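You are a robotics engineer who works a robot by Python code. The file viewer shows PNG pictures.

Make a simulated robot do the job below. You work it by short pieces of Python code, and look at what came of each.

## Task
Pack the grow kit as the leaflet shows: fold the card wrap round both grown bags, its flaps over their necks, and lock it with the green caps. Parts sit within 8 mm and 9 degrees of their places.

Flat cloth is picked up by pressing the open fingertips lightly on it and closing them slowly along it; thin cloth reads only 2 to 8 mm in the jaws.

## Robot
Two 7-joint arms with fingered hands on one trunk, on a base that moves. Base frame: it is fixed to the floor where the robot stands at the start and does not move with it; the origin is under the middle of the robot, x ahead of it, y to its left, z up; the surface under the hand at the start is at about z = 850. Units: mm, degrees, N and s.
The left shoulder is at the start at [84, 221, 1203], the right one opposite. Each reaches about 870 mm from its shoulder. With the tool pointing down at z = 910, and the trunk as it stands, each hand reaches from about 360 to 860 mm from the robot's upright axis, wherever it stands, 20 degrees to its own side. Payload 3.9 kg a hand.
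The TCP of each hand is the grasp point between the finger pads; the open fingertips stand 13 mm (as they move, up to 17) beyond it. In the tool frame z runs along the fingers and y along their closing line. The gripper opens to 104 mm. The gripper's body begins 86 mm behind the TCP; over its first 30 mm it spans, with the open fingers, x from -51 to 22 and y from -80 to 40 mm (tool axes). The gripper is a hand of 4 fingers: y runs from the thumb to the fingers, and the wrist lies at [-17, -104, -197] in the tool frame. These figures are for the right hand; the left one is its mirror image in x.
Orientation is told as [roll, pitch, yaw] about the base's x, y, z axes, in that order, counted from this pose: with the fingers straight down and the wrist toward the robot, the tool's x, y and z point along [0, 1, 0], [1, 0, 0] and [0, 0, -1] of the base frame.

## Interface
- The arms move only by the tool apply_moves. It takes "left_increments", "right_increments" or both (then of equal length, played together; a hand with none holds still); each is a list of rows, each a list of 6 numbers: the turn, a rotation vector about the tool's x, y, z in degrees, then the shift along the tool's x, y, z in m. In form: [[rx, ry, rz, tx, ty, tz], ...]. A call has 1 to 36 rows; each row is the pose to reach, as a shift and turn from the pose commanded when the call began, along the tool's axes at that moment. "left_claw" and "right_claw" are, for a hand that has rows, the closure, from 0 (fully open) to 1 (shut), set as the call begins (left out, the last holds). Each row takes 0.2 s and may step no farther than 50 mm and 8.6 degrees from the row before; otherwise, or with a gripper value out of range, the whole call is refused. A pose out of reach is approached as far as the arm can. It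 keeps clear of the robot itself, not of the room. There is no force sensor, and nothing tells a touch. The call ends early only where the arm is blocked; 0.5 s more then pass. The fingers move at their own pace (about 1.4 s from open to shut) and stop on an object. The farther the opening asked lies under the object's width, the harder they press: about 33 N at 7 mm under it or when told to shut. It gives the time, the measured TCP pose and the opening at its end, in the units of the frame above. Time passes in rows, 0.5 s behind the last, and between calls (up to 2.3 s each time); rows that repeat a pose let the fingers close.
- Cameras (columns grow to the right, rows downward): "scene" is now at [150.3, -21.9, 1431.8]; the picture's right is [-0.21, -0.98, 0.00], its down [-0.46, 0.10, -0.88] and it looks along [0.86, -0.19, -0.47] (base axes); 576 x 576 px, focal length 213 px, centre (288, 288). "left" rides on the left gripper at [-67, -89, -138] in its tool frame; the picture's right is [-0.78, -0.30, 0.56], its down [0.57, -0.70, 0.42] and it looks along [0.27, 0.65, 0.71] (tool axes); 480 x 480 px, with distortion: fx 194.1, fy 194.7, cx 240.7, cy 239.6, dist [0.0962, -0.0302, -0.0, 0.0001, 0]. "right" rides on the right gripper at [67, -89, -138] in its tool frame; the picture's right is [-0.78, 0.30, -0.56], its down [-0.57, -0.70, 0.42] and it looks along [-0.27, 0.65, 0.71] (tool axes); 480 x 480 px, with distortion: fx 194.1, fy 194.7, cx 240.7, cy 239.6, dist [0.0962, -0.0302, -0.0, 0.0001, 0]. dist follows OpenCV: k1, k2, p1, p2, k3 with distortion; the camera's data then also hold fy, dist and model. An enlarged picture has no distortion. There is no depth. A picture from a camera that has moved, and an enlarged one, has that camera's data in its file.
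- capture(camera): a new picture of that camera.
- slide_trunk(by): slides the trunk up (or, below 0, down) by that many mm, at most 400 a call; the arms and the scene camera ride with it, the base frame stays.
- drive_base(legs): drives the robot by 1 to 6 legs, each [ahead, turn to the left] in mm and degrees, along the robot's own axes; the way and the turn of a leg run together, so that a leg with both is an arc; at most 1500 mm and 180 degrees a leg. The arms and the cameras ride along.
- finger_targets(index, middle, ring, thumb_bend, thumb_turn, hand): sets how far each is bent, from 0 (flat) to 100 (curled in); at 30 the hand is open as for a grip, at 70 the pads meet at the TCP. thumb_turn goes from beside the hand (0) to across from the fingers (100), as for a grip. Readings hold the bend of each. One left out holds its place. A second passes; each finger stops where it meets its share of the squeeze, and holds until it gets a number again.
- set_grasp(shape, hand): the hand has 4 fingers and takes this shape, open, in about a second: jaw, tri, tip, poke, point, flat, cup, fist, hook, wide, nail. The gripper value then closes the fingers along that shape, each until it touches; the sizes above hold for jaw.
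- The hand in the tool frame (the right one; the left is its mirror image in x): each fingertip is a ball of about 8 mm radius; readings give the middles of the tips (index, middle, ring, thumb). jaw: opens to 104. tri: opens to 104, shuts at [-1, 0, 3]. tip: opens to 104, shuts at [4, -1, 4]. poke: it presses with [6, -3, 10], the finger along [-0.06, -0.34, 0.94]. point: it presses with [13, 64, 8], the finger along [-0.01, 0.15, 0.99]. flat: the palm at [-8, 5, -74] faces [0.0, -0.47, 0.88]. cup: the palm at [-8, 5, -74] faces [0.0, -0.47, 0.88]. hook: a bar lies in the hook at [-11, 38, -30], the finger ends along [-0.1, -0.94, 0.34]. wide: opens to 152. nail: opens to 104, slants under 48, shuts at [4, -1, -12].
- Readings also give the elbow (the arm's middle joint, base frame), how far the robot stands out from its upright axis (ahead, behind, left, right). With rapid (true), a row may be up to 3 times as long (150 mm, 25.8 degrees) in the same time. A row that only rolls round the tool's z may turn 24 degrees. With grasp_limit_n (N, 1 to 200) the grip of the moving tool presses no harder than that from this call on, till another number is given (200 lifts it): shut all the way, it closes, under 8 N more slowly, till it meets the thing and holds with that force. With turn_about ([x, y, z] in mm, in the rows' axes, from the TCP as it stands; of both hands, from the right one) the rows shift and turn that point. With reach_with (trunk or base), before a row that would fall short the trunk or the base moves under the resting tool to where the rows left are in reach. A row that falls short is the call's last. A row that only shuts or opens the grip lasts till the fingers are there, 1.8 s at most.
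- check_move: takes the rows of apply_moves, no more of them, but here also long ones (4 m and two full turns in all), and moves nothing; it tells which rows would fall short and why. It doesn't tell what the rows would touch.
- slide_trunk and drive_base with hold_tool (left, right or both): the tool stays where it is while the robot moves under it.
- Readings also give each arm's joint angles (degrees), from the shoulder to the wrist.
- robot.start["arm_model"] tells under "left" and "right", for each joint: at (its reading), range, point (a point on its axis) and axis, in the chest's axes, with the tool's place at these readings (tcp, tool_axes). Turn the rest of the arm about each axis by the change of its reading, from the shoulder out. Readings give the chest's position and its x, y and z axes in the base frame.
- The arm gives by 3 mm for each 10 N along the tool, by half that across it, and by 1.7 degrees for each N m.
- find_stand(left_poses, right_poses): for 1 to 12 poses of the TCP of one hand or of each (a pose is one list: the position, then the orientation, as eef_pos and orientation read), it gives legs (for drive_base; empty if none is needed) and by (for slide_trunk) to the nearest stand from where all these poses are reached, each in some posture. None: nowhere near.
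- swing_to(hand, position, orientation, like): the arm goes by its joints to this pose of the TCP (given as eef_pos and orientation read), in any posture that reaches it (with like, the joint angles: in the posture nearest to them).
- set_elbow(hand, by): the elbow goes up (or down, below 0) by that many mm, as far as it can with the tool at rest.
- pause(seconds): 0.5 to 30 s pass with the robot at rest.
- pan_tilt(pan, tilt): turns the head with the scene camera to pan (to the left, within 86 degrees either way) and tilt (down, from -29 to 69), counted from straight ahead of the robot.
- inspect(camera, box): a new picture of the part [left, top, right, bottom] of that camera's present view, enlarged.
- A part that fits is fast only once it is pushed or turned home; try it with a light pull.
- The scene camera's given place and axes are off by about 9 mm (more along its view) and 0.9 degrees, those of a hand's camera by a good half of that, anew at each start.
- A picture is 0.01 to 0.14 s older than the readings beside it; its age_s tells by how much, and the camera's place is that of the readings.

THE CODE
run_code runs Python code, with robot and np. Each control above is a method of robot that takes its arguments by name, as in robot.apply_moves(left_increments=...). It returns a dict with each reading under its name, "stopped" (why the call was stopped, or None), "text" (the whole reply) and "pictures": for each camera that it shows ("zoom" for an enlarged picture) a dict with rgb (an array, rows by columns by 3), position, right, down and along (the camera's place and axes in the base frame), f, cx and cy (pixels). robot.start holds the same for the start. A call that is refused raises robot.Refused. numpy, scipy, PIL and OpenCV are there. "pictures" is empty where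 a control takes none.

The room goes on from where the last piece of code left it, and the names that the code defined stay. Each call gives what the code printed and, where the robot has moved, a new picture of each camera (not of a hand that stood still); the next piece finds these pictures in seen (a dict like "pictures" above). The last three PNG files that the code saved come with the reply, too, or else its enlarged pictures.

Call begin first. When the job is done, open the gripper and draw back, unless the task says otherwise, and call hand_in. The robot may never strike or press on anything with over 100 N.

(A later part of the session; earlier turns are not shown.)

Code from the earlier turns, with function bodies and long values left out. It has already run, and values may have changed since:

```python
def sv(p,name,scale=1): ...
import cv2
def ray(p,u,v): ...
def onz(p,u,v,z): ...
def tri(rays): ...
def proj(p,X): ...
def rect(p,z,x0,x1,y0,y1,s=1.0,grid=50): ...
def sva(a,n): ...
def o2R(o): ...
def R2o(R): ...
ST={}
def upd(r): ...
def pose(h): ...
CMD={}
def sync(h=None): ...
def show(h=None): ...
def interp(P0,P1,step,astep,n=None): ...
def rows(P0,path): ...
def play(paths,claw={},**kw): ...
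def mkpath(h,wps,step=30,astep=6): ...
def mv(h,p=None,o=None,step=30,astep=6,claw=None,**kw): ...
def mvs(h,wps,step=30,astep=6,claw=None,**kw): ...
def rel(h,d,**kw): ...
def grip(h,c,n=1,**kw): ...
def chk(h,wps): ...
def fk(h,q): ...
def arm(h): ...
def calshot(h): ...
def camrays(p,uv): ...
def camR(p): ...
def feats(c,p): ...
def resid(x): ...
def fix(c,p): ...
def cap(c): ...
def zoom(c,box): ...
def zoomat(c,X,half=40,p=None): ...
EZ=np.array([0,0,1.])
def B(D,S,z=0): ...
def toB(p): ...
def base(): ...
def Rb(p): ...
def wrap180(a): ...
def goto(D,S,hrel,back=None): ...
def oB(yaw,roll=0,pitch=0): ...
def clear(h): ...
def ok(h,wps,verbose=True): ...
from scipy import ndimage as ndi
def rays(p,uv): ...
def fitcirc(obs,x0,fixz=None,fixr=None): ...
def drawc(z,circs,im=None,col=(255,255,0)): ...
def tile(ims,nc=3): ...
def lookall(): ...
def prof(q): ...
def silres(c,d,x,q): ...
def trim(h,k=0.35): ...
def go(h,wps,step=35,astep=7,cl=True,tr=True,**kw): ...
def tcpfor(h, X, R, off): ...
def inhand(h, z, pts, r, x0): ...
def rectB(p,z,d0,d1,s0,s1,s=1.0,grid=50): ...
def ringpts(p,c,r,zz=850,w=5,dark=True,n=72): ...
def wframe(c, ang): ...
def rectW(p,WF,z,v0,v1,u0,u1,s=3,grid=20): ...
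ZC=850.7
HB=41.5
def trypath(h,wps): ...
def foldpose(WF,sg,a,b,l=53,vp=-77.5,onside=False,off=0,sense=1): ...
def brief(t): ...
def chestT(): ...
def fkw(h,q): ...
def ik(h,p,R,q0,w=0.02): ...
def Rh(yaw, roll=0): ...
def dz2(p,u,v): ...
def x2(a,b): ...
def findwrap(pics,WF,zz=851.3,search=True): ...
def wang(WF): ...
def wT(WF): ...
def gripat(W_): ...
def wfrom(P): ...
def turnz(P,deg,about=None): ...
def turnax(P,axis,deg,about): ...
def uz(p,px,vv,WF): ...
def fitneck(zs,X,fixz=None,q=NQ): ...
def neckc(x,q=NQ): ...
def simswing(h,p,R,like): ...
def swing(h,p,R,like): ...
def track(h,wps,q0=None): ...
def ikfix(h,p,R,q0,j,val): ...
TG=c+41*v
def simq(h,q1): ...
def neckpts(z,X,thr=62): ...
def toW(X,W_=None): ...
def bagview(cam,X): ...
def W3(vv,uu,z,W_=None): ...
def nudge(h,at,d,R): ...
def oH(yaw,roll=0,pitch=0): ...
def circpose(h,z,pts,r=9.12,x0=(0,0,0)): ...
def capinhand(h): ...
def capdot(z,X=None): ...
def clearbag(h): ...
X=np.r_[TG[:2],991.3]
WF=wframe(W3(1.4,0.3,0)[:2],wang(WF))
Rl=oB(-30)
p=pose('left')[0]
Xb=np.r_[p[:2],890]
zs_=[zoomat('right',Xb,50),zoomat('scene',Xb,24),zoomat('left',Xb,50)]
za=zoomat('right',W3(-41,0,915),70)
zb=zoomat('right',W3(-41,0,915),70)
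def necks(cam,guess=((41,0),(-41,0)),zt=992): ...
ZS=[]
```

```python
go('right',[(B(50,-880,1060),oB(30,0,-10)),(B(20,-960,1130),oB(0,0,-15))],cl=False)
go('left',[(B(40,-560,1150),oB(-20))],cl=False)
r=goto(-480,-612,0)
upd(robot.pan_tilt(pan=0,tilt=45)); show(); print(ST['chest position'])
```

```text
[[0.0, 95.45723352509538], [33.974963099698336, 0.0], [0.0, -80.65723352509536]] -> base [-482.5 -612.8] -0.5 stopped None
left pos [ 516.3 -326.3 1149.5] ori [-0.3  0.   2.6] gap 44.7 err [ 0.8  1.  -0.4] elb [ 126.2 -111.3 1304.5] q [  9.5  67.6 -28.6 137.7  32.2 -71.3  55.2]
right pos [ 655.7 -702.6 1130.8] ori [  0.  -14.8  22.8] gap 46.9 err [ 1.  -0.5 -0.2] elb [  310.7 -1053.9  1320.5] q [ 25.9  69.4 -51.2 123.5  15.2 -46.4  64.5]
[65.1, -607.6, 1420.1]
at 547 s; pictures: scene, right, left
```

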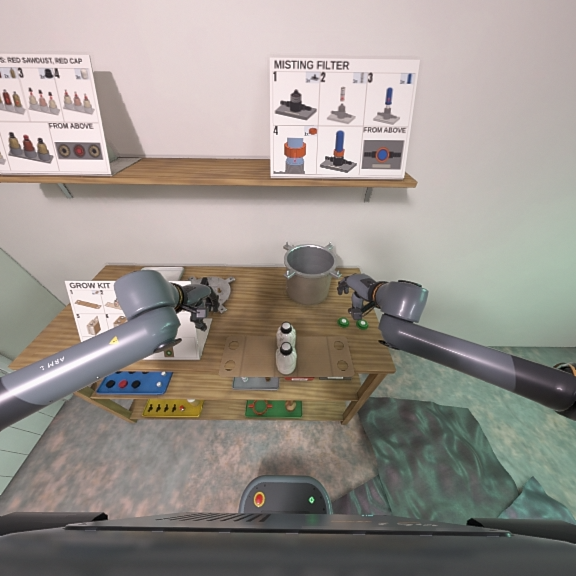

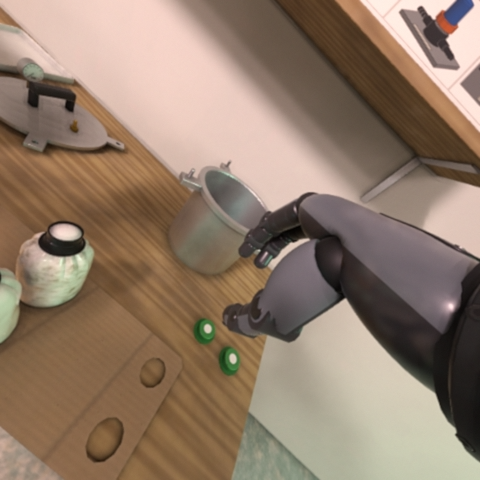

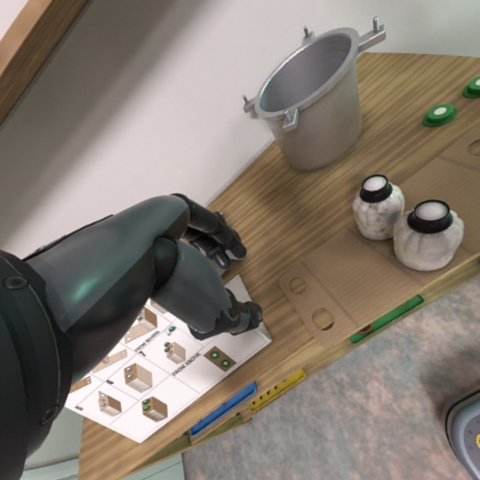

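```python
go('left',[(B(70,-450,1170),oB(-5))],cl=False); go('right',[(B(80,-830,1190),oB(10,0,-15))],cl=False)
upd(robot.slide_trunk(by=1250-ST['chest position'][2])); sync(); show(); clear('left')
z=zoomat('scene',W3(0,0,870),95); sva(rectW(z,WF,851.3,-100,100,-260,260,3.2,20),'a.png')
for cam in ('left','right','scene'): necks(cam)
SIDE=[0,15,30,45,60,75,90]
def sidepose(sg,a,l=100,vp=-80,off=0): return foldpose(WF,sg,a,0,l=l,vp=vp,onside=True,off=off,sense=-1)
pre=sidepose(1,0,vp=-125)
print(trypath('left',[(B(-10,-450,970),oB(0,0,-45)),(pre[0]+EZ*40,pre[1]),pre]+[sidepose(1,a) for a in SIDE]))
```

```text
left pos [ 586.4 -365.1 1000.1] ori [-0.3  0.   3.5] gap 44.7 err [0. 0. 0.] elb [ 213.5 -142.9 1114.1] q [ 28.5  55.8 -37.9 126.   33.  -79.4  55.3]
right pos [ 651.2 -741.3 1020.6] ori [ -0.1 -15.1  18.9] gap 46.9 err [0. 0. 0.] elb [  294.  -1076.9  1209.5] q [ 25.4  80.9 -44.3 131.   24.  -48.3  67. ]
left TCP(B) [  71.3 -449.6 1000.1] elbow [-262.  -174.3 1114.5] clear leaflet/shelf {'upper': (328, 610), 'fore': (211, 372), 'hand': (122, 351), 'cam': (265, 421)}
left [(array([39.4,  0.2]), 0.45), (array([-41.,   0.]), 0.0)]
right [(array([40.9,  1.9]), 0.5), (array([-41.,   0.]), 0.0)]
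scene [(array([40.1, -1.5]), 0.46), (array([-41.2,  -1.8]), 0.37)]
every row is in reach
at 552 s; pictures: scene, right, left, a.png
```

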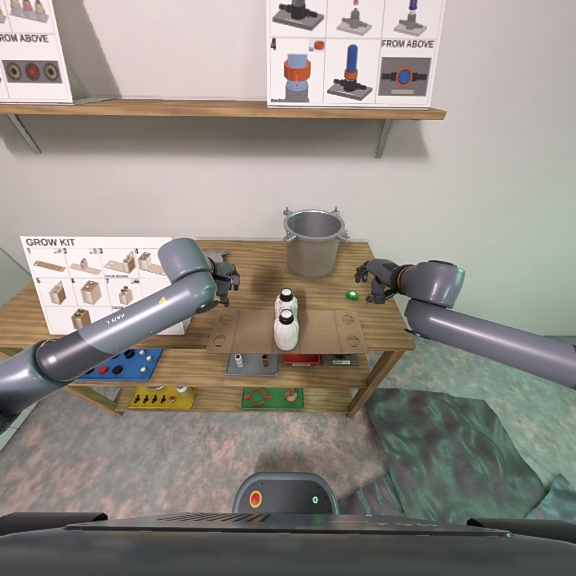

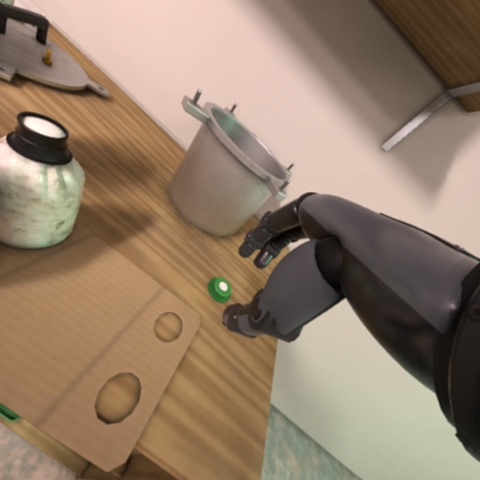

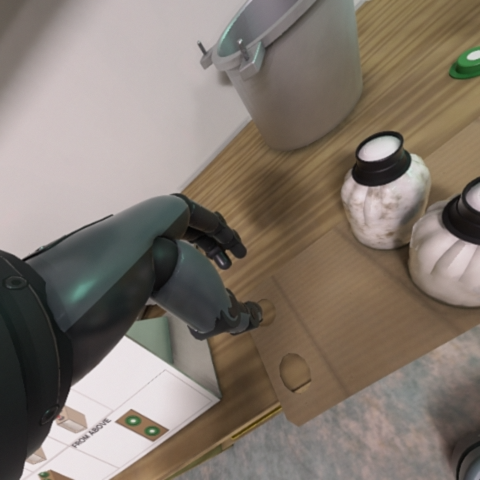

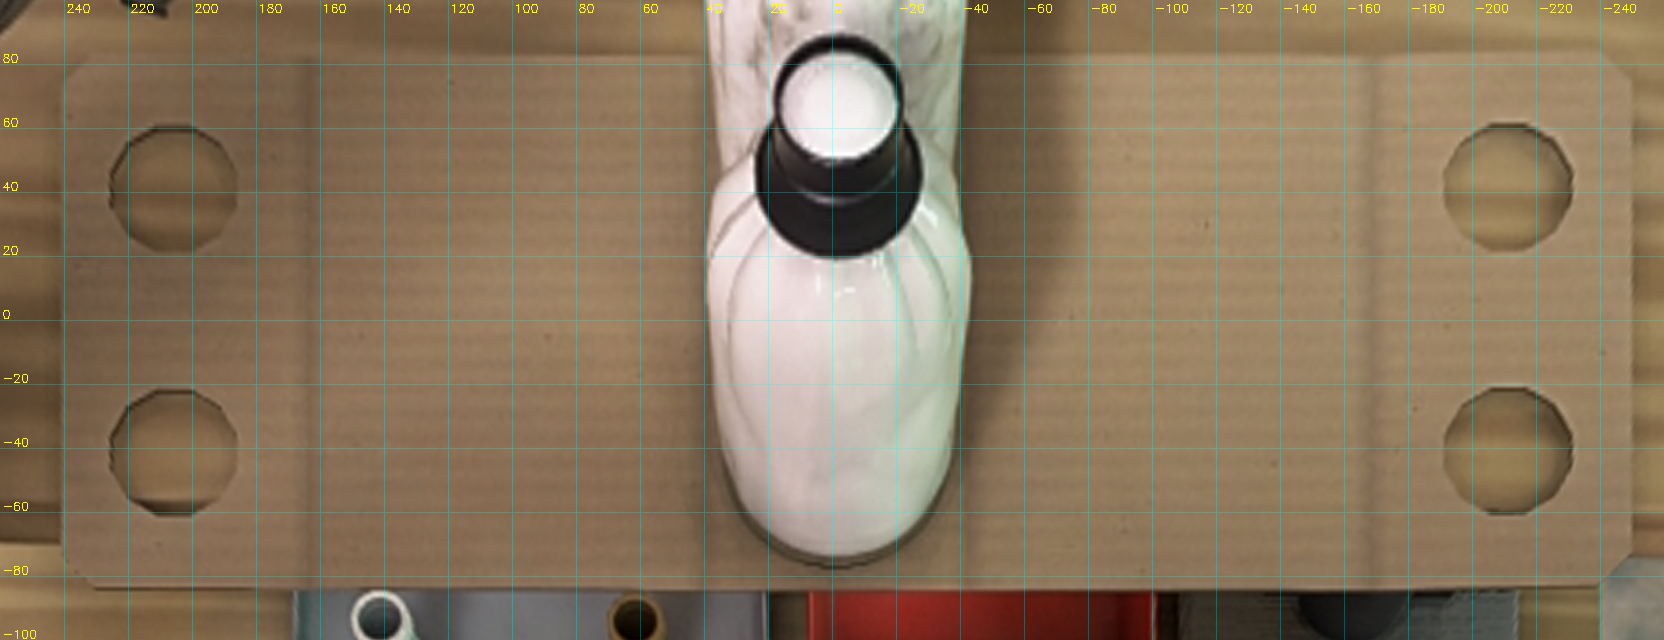

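```python
upd(robot.set_grasp(shape='point',hand='right'))
grip('left',0.72,grasp_limit_n=12)
go('left',[(B(-10,-450,970),oB(0,0,-45)),(pre[0]+EZ*40,pre[1]),pre],cl=False); show('left')
print(trypath('left',[sidepose(1,a) for a in SIDE]))
TIP=np.array(ST['right_fingertips'][0]); print(ST['right_fingertips'])
def flaptip(sg,a,b,l=65,gap=8.7,vv=0):
    P,R=foldpose(WF,sg,a,b,l=l,vp=vv,off=-gap); return P
Rp=oB(80)
def pushpose(X,h='right',R=None): 
    R=Rp if R is None else R; return (X-R@(np.array([11.9,59.8,2.5])*([1,1,1] if h=='right' else [-1,1,1])),R)
W=[(B(70,-780,1100),oB(50)),pushpose(flaptip(1,90,0,l=110,gap=25)),pushpose(flaptip(1,90,0,gap=25))]+[pushpose(flaptip(1,90,b)) for b in (0,30,60,90,97)]
print(trypath('right',W))
```

```text
left pos [ 449.1 -406.7  850.9] ori [ 139.7  -89.8 -130.7] gap 30.4 err [ 0.6 -0.6  0.1] elb [  84.  -248.2  990. ] q [  -3.3   31.8  -56.4   70.1 -124.5  -93.1  151. ]
every row is in reach
[[14.0, 62.8, -0.7], [-11.2, -7.2, -55.5], [-30.2, -9.7, -60.5], [18.1, 30.4, -27.2]]
every row is in reach
at 559 s; pictures: scene, right, left
```

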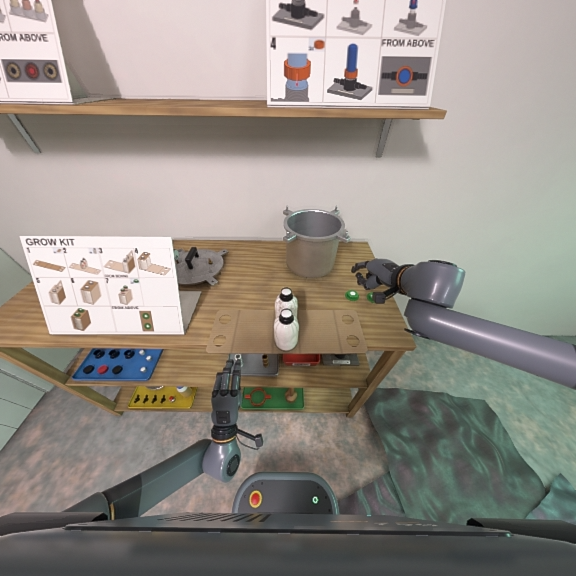

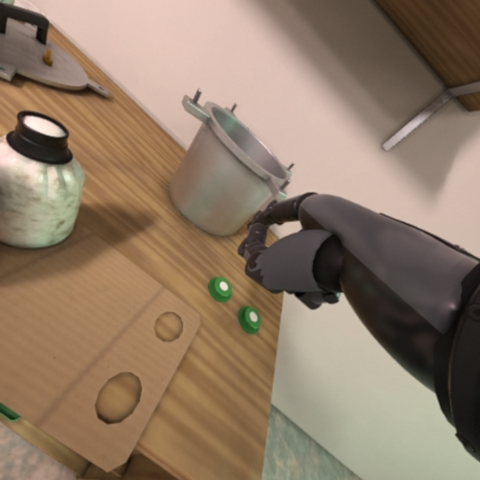

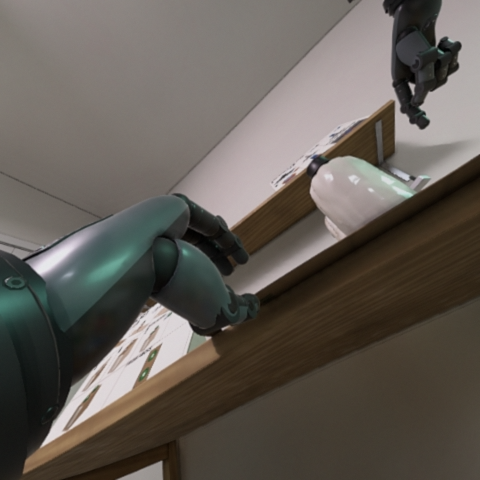

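```python
go('right',[(B(70,-800,1060),oB(60))],cl=False); print(ST['right_fingertips'])
go('left',[sidepose(1,0,vp=-100)],step=12,cl=False); mv('left',*sidepose(1,0,vp=-79),step=6); show('left')
grip('left',1.0,grasp_limit_n=10); print(ST['left_fingertips'])
def snap(name='a.png'):
    ims=[zoomat('scene',W3(0,20,930),62),zoomat('right',W3(0,20,930),95),cap('left')]
    sva(tile([cv2.resize(i['rgb'],(640,640),interpolation=cv2.INTER_CUBIC) for i in ims]),name); return ims
play({'left':[sidepose(1,a,vp=-79) for a in np.arange(2.5,20.1,2.5)]}); show('left')
ims=snap(); necks('scene');
```

```text
[[14.0, 62.8, -0.7], [-11.2, -7.2, -55.5], [-30.2, -9.7, -60.5], [18.1, 30.4, -27.2]]
left pos [ 492.9 -398.   851.7] ori [ 32.5 -89.9 -23.3] gap 30.4 err [-0.7  0.5  1. ] elb [ 111.  -253.6  990.3] q [   1.7   29.4  -55.    64.4 -122.8  -90.7  153.6]
[[-7.0, 7.3, 4.3], [11.6, 7.0, 3.9], [30.0, -6.9, -54.6], [-0.4, -7.0, 1.1]]
left pos [ 495.7 -404.6  884.5] ori [ 89.6 -70.2 -80.7] gap 0.1 err [ 1.2 -0.1 -0.4] elb [ 102.3 -209.4 1015.7] q [   1.4   40.3  -56.1   79.2 -126.1  -79.9  134.3]
scene [(array([40.6, -2.5]), 0.49), (array([-40.5,  -2.7]), 0.38)]
at 568 s; pictures: scene, right, left, a.png
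```

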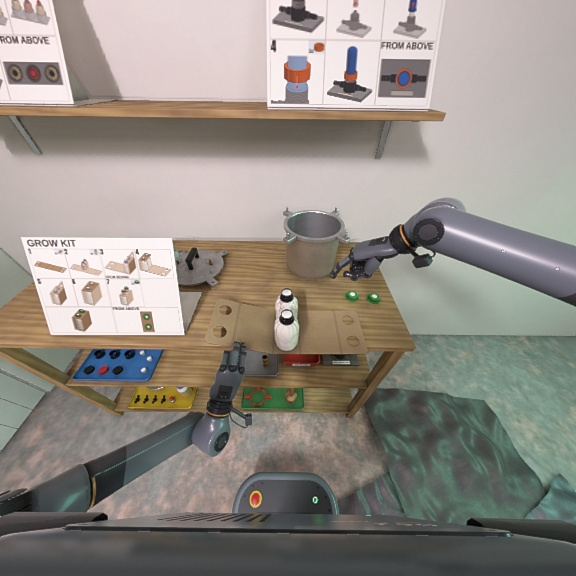

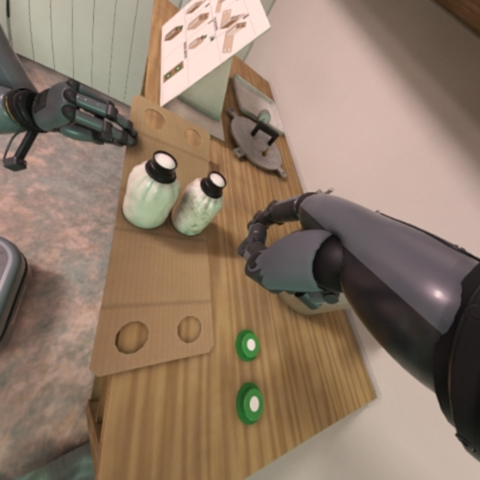

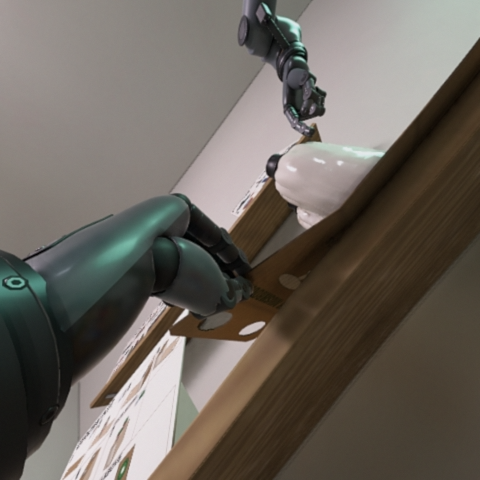

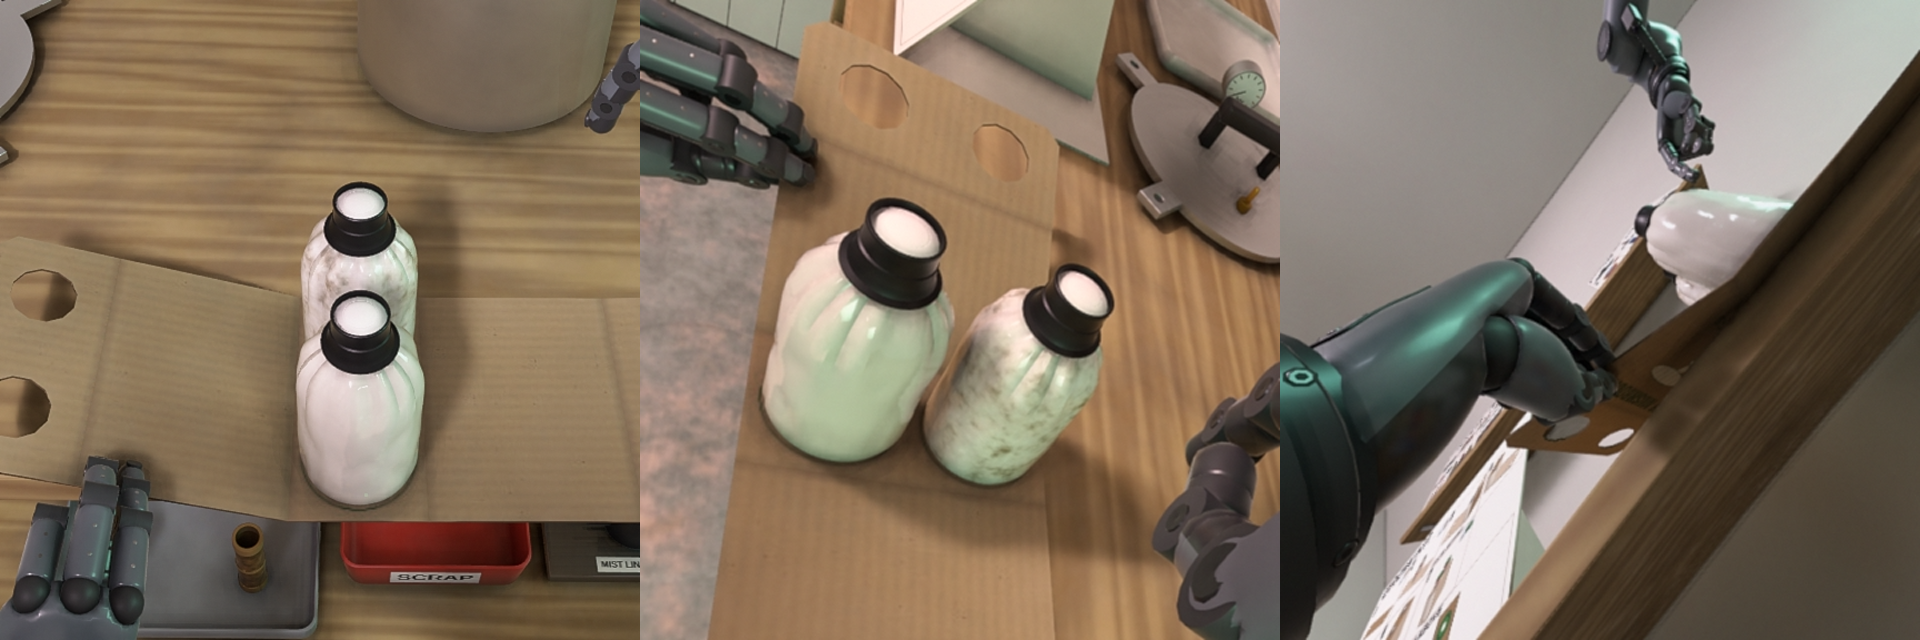

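```python
play({'left':[sidepose(1,a,vp=-79) for a in np.arange(23,50.1,3)]}); show('left'); necks('scene'); necks('right')
i1=snap('b.png')
play({'left':[sidepose(1,a,vp=-79) for a in np.arange(52.5,75.1,2.5)]}); show('left'); necks('scene'); necks('right')
ims=snap()
```

```text
left pos [ 499.4 -433.4  926.7] ori [ 89.9 -39.9 -80.8] gap 0.1 err [ 0.3  0.4 -0.6] elb [  90.9 -164.7 1055.9] q [   0.6   52.5  -54.1   99.7 -126.6  -57.   105.6]
scene [(array([40.9, -3.6]), 0.48), (array([-40.3,  -4.2]), 0.41)]
right [(array([43.5, -1.3]), 0.61), (array([-38.3,  -2.2]), 0.52)]
left pos [ 504.9 -470.8  947.5] ori [ 90.  -15.3 -81. ] gap 0.1 err [-0.2  0.9  0.2] elb [  83.9 -158.4 1063.1] q [  -1.2   53.9  -50.   111.5 -120.4  -34.4   77.3]
scene [(array([40.9, -3.8]), 0.47), (array([-40.3,  -4.5]), 0.42)]
right [(array([43.1, -1.8]), 0.45), (array([-41.,   0.]), 0.0)]
at 572 s; pictures: scene, left, b.png, a.png
```

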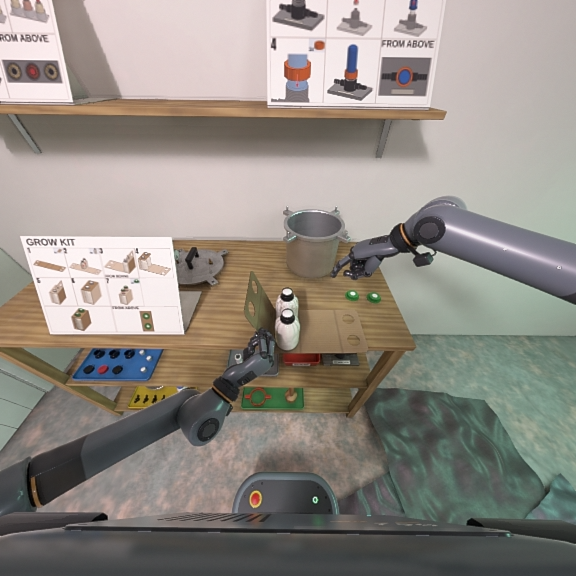

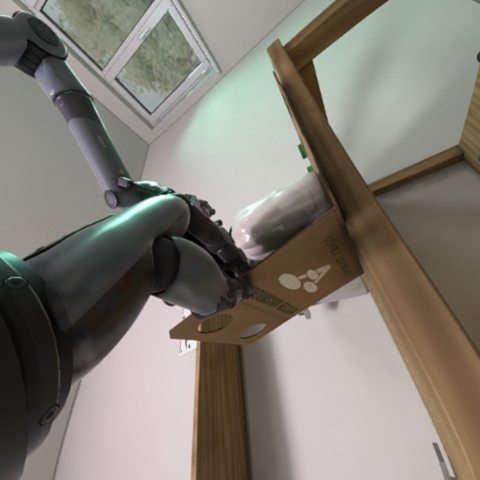

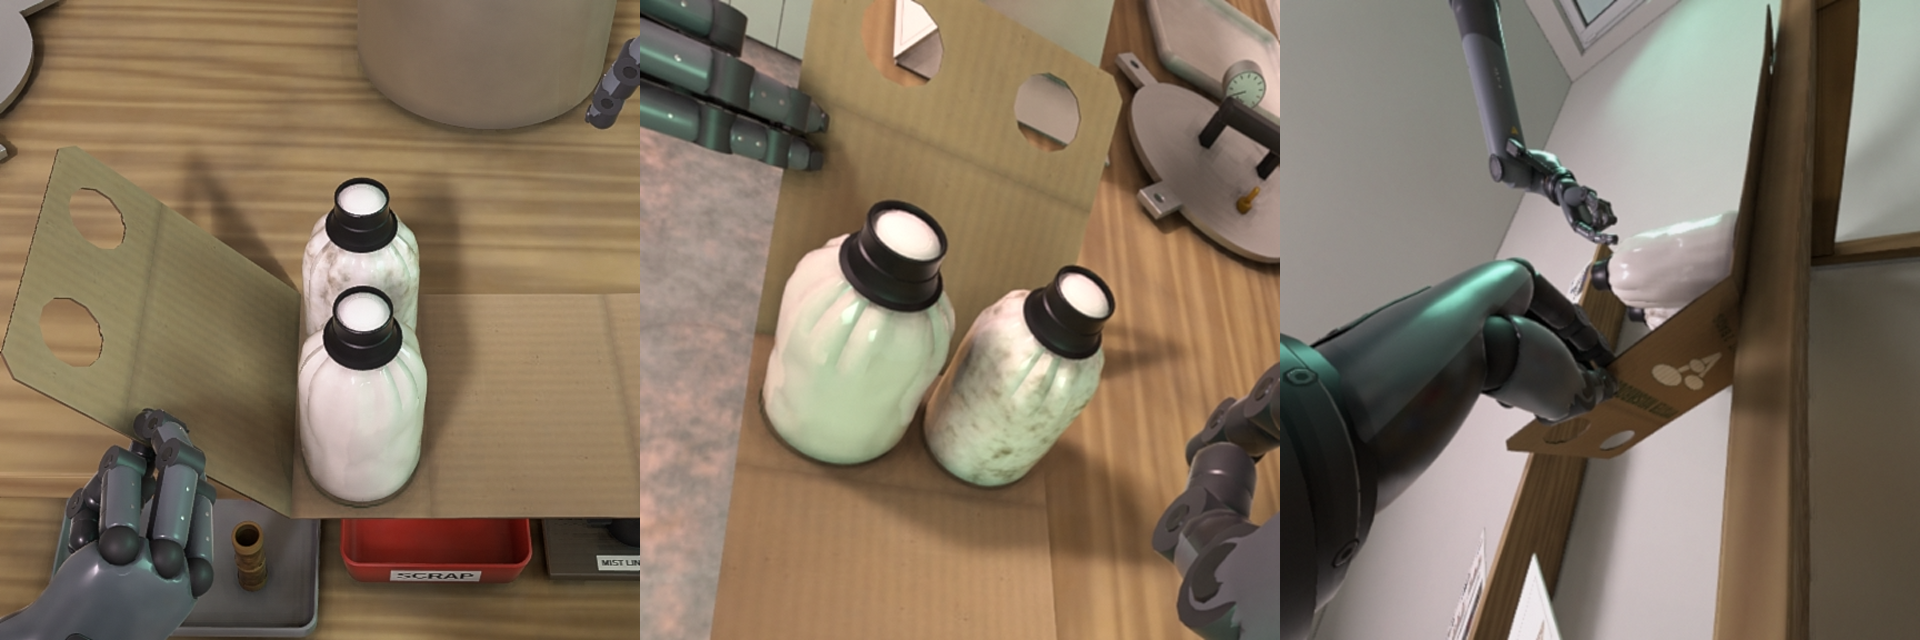

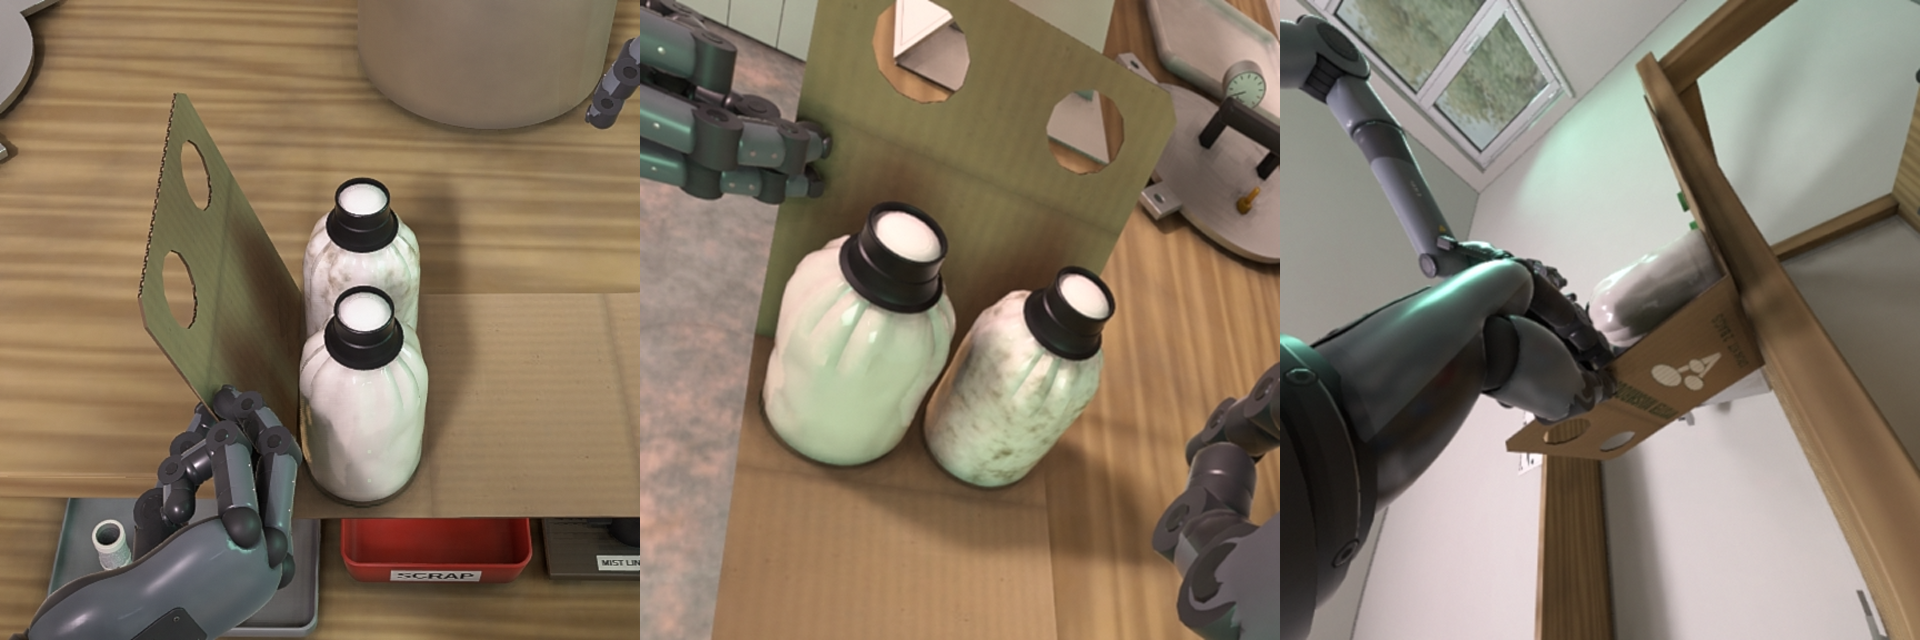

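```python
def holefit(p,W_,uu,vv,zz=851.3):
    # darkest/sharpest edge ring of a flat hole
    c=W3(vv,uu,0,W_)[:2]; t=np.linspace(0,2*np.pi,48,endpoint=False); rr=np.arange(14,26,0.1)
    X=np.stack([c[0]+np.outer(np.cos(t),rr),c[1]+np.outer(np.sin(t),rr),np.full((48,len(rr)),zz)],-1); uv=proj(p,X)
    im=p['rgb'].astype(float); val=np.stack([ndi.map_coordinates(im[...,k],[uv[...,1],uv[...,0]],order=1) for k in range(3)],-1)
    g=np.linalg.norm(ndi.gaussian_filter1d(val,3,axis=1,order=1),axis=2); pts=[]
    for i in range(48):
        j=np.where(g[i]>0.55*g[i].max())[0][-1]
        while j>0 and g[i,j-1]>g[i,j]: j-=1
        pts.append(uv[i,j])
    x,e=fitcirc([(p,np.array(pts))],[*c,zz,19.8],fixz=zz); return toW(x,W_),round(x[3],1),round(e,2)
z2=zoomat('scene',W3(0,-150,851),50)
print('before',holefit(z,WF,-210,41),holefit(z,WF,-210,-41))
print('now   ',holefit(z2,WF,-212,41),holefit(z2,WF,-212,-41))
sva(np.vstack([rectW(z,WF,851.3,-100,100,-260,60,3.2,20),rectW(zoomat('scene',W3(0,-90,870),62),WF,851.3,-100,100,-260,60,3.2,20)]),'a.png')
```

```text
before (array([  41.6, -211.1]), np.float64(20.3), 0.43) (array([ -40.8, -211.1]), np.float64(20.2), 0.39)
now    (array([  43.5, -213.5]), np.float64(20.2), 0.36) (array([ -38.8, -214. ]), np.float64(20.2), 0.34)
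at 572 s; pictures: a.png
```

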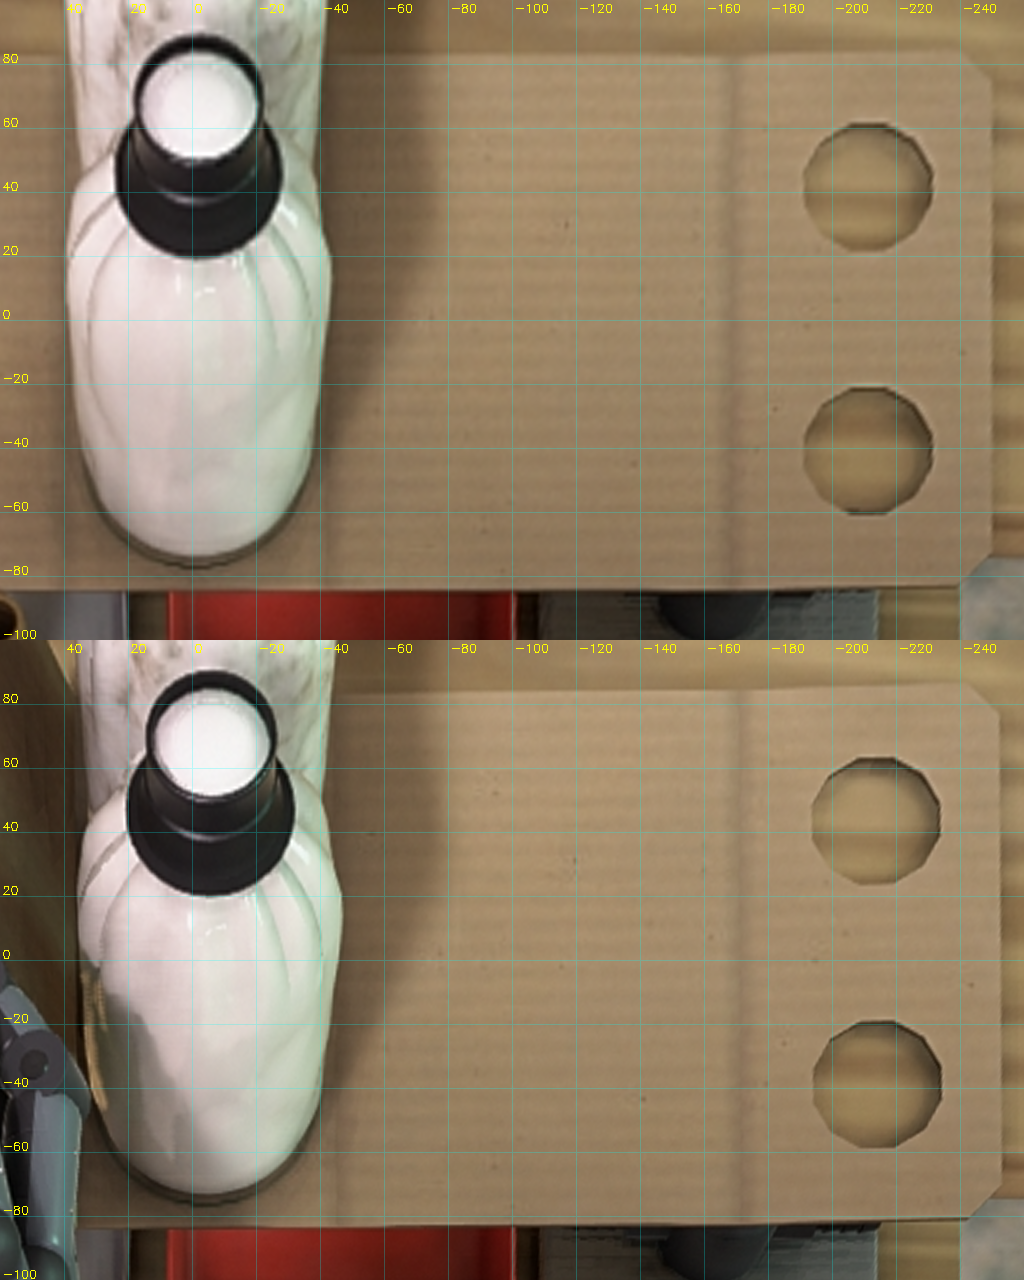

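```python
WF=wframe(W3(0.8,-2.6,0)[:2],wang(WF)+0.33)
P=CMD['left'][0]; print(toW(P),P[2], np.hypot(toW(P)[1]-HB,P[2]-ZC))
play({'left':[sidepose(1,a,vp=-80,l=100.3) for a in np.arange(76,90.1,2)]}); show('left'); necks('scene'); necks('right')
ims=snap()
zs=zoomat('scene',W3(0,30,980),40); sv(zs,'b.png',1.6)
zr_=zoomat('right',W3(0,41,1000),90); sv(zr_,'c.png',2)
```

```text
[-79.4  70.4] 947.2925826289069 100.83487113865561
left pos [ 508.9 -499.5  951.5] ori [ 90.   -0.1 -80.5] gap 0.1 err [-0.3  0.9  0.5] elb [  52.3 -195.6 1026.6] q [  -8.7   44.1  -42.3  115.4 -114.4  -16.1   50.7]
scene [(array([39.9, -1.3]), 0.48), (array([-41. ,  -1.7]), 1.15)]
right [(array([42.4,  1. ]), 0.45), (array([-39.1,   0.6]), 8.99)]
at 574 s; pictures: scene, left, a.png, b.png, c.png
```

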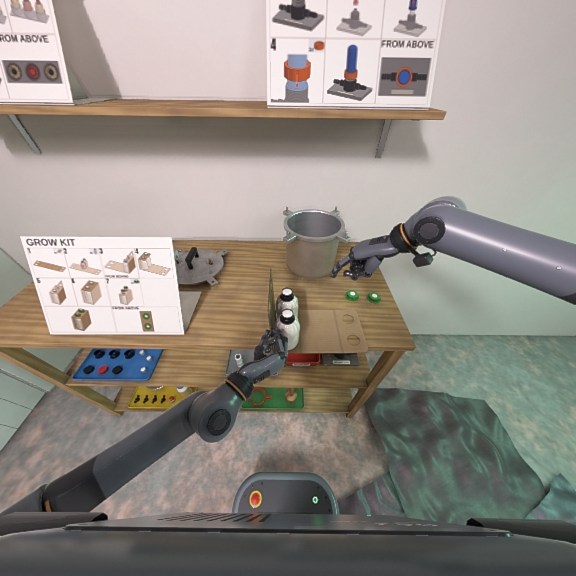

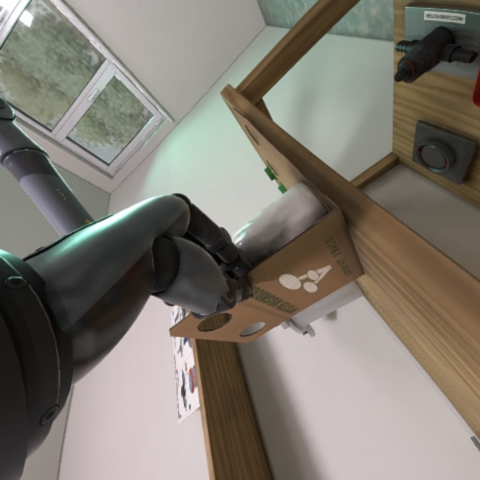

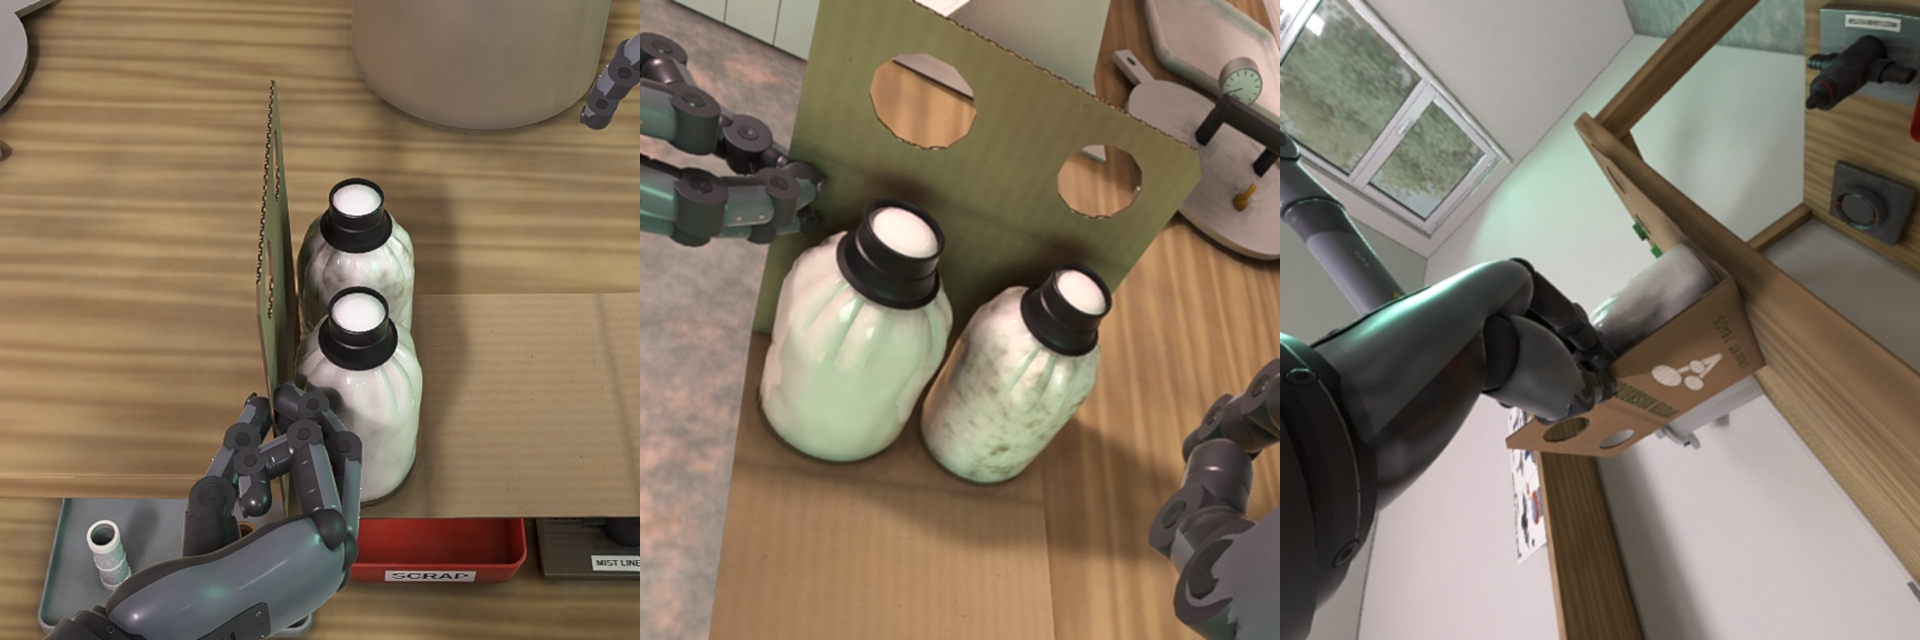

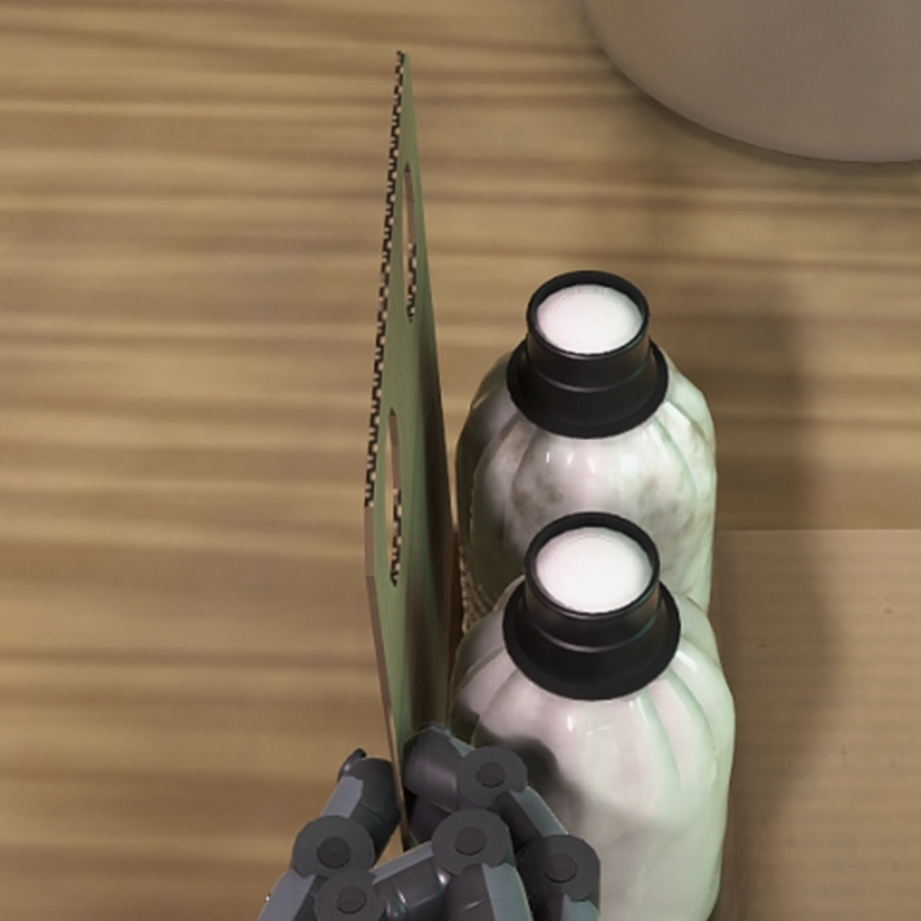

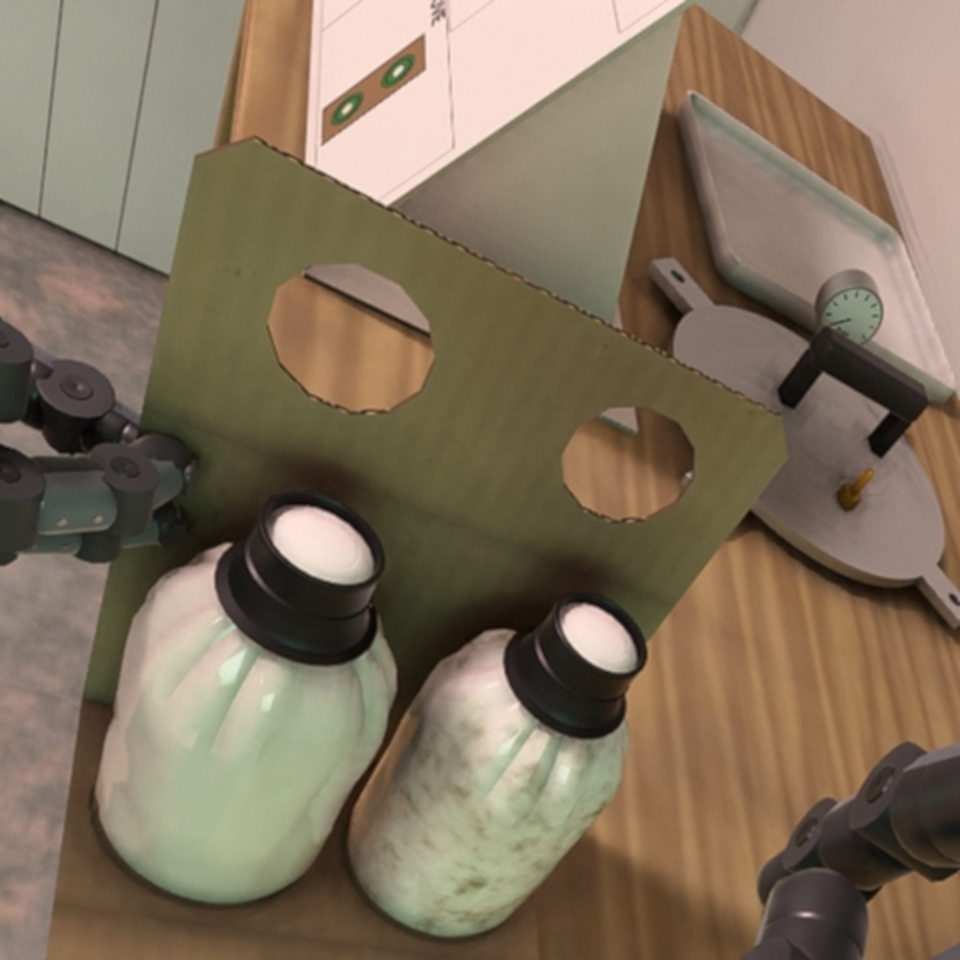

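```python
for a_,b_ in [((369,505),(255,138)),((401,52),(770,410)),((370,573),(196,156))]:
    X,e=tri([ray(zs,a_[0]/1.6,a_[1]/1.6),ray(zr_,b_[0]/2,b_[1]/2)]); print(toW(X),X[2],e)
for a_,b_ in [((592,565),(322,540)),((588,312),(602,635))]:
    X,e=tri([ray(zs,a_[0]/1.6,a_[1]/1.6),ray(zr_,b_[0]/2,b_[1]/2)]); print('neck',toW(X),X[2],e)
print(ST['left_fingertips'],ST['right_fingertips'])
```

```text
[-72.3  45.2] 1051.0001811923805 [1.1246439763521738, 1.1246439763520906]
[69.6 44.9] 1052.3149032524093 [0.06258425699190481, 0.06258425699171011]
[-82.3  45. ] 1041.260112724549 [1.1550707077058056, 1.1550707077061693]
neck [-40.4  -1.4] 990.6105395616345 [1.0905558549650272, 1.0905558549652694]
neck [41.2 -1.2] 991.0383324381635 [0.9834051457749305, 0.9834051457751132]
[[-7.3, 6.3, 3.9], [11.5, 6.2, 3.9], [29.6, -5.0, -63.6], [-0.5, -8.2, 2.1]] [[14.0, 62.8, -0.7], [-11.2, -7.2, -55.5], [-30.2, -9.7, -60.5], [18.1, 30.4, -27.2]]
at 574 s; pictures: none, as the robot has not moved
```

```python
mv('left',*sidepose(1,91.5,vp=-80,l=100.3),step=1)
TIP=np.array([14.0,62.8,-0.7])
def pushpose(X,h='right',R=None): 
    R=Rp if R is None else R; return (X-R@(TIP*([1,1,1] if h=='right' else [-1,1,1])),R)
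W=[(B(70,-780,1100),oB(65)),pushpose(flaptip(1,90,0,l=110,gap=25)),pushpose(flaptip(1,90,0,l=66,gap=22))]
go('right',W,step=20,cl=False); show()
def snap(name='a.png'):
    ims=[zoomat('scene',W3(0,10,970),45),zoomat('right',W3(0,10,990),120),zoomat('left',W3(-60,30,990),100)]
    sva(tile([cv2.resize(i['rgb'],(640,640),interpolation=cv2.INTER_CUBIC) for i in ims]),name); return ims
ims=snap()
```

```text
left pos [ 510.2 -502.1  952.7] ori [ 89.8   1.3 -80.6] gap 0.1 err [0.6 0.9 1.7] elb [  48.2 -204.4 1024. ] q [ -10.    42.4  -41.   115.6 -114.   -13.7   47.8]
right pos [ 598.  -528.5 1040.9] ori [ 0.   0.2 88.6] gap 95.9 err [0.5 0.2 0.7] elb [ 441.3 -939.1 1217.9] q [ 65.6  51.5 -58.9 108.5  91.2 -59.8 -14.9]
at 580 s; pictures: scene, right, a.png
```

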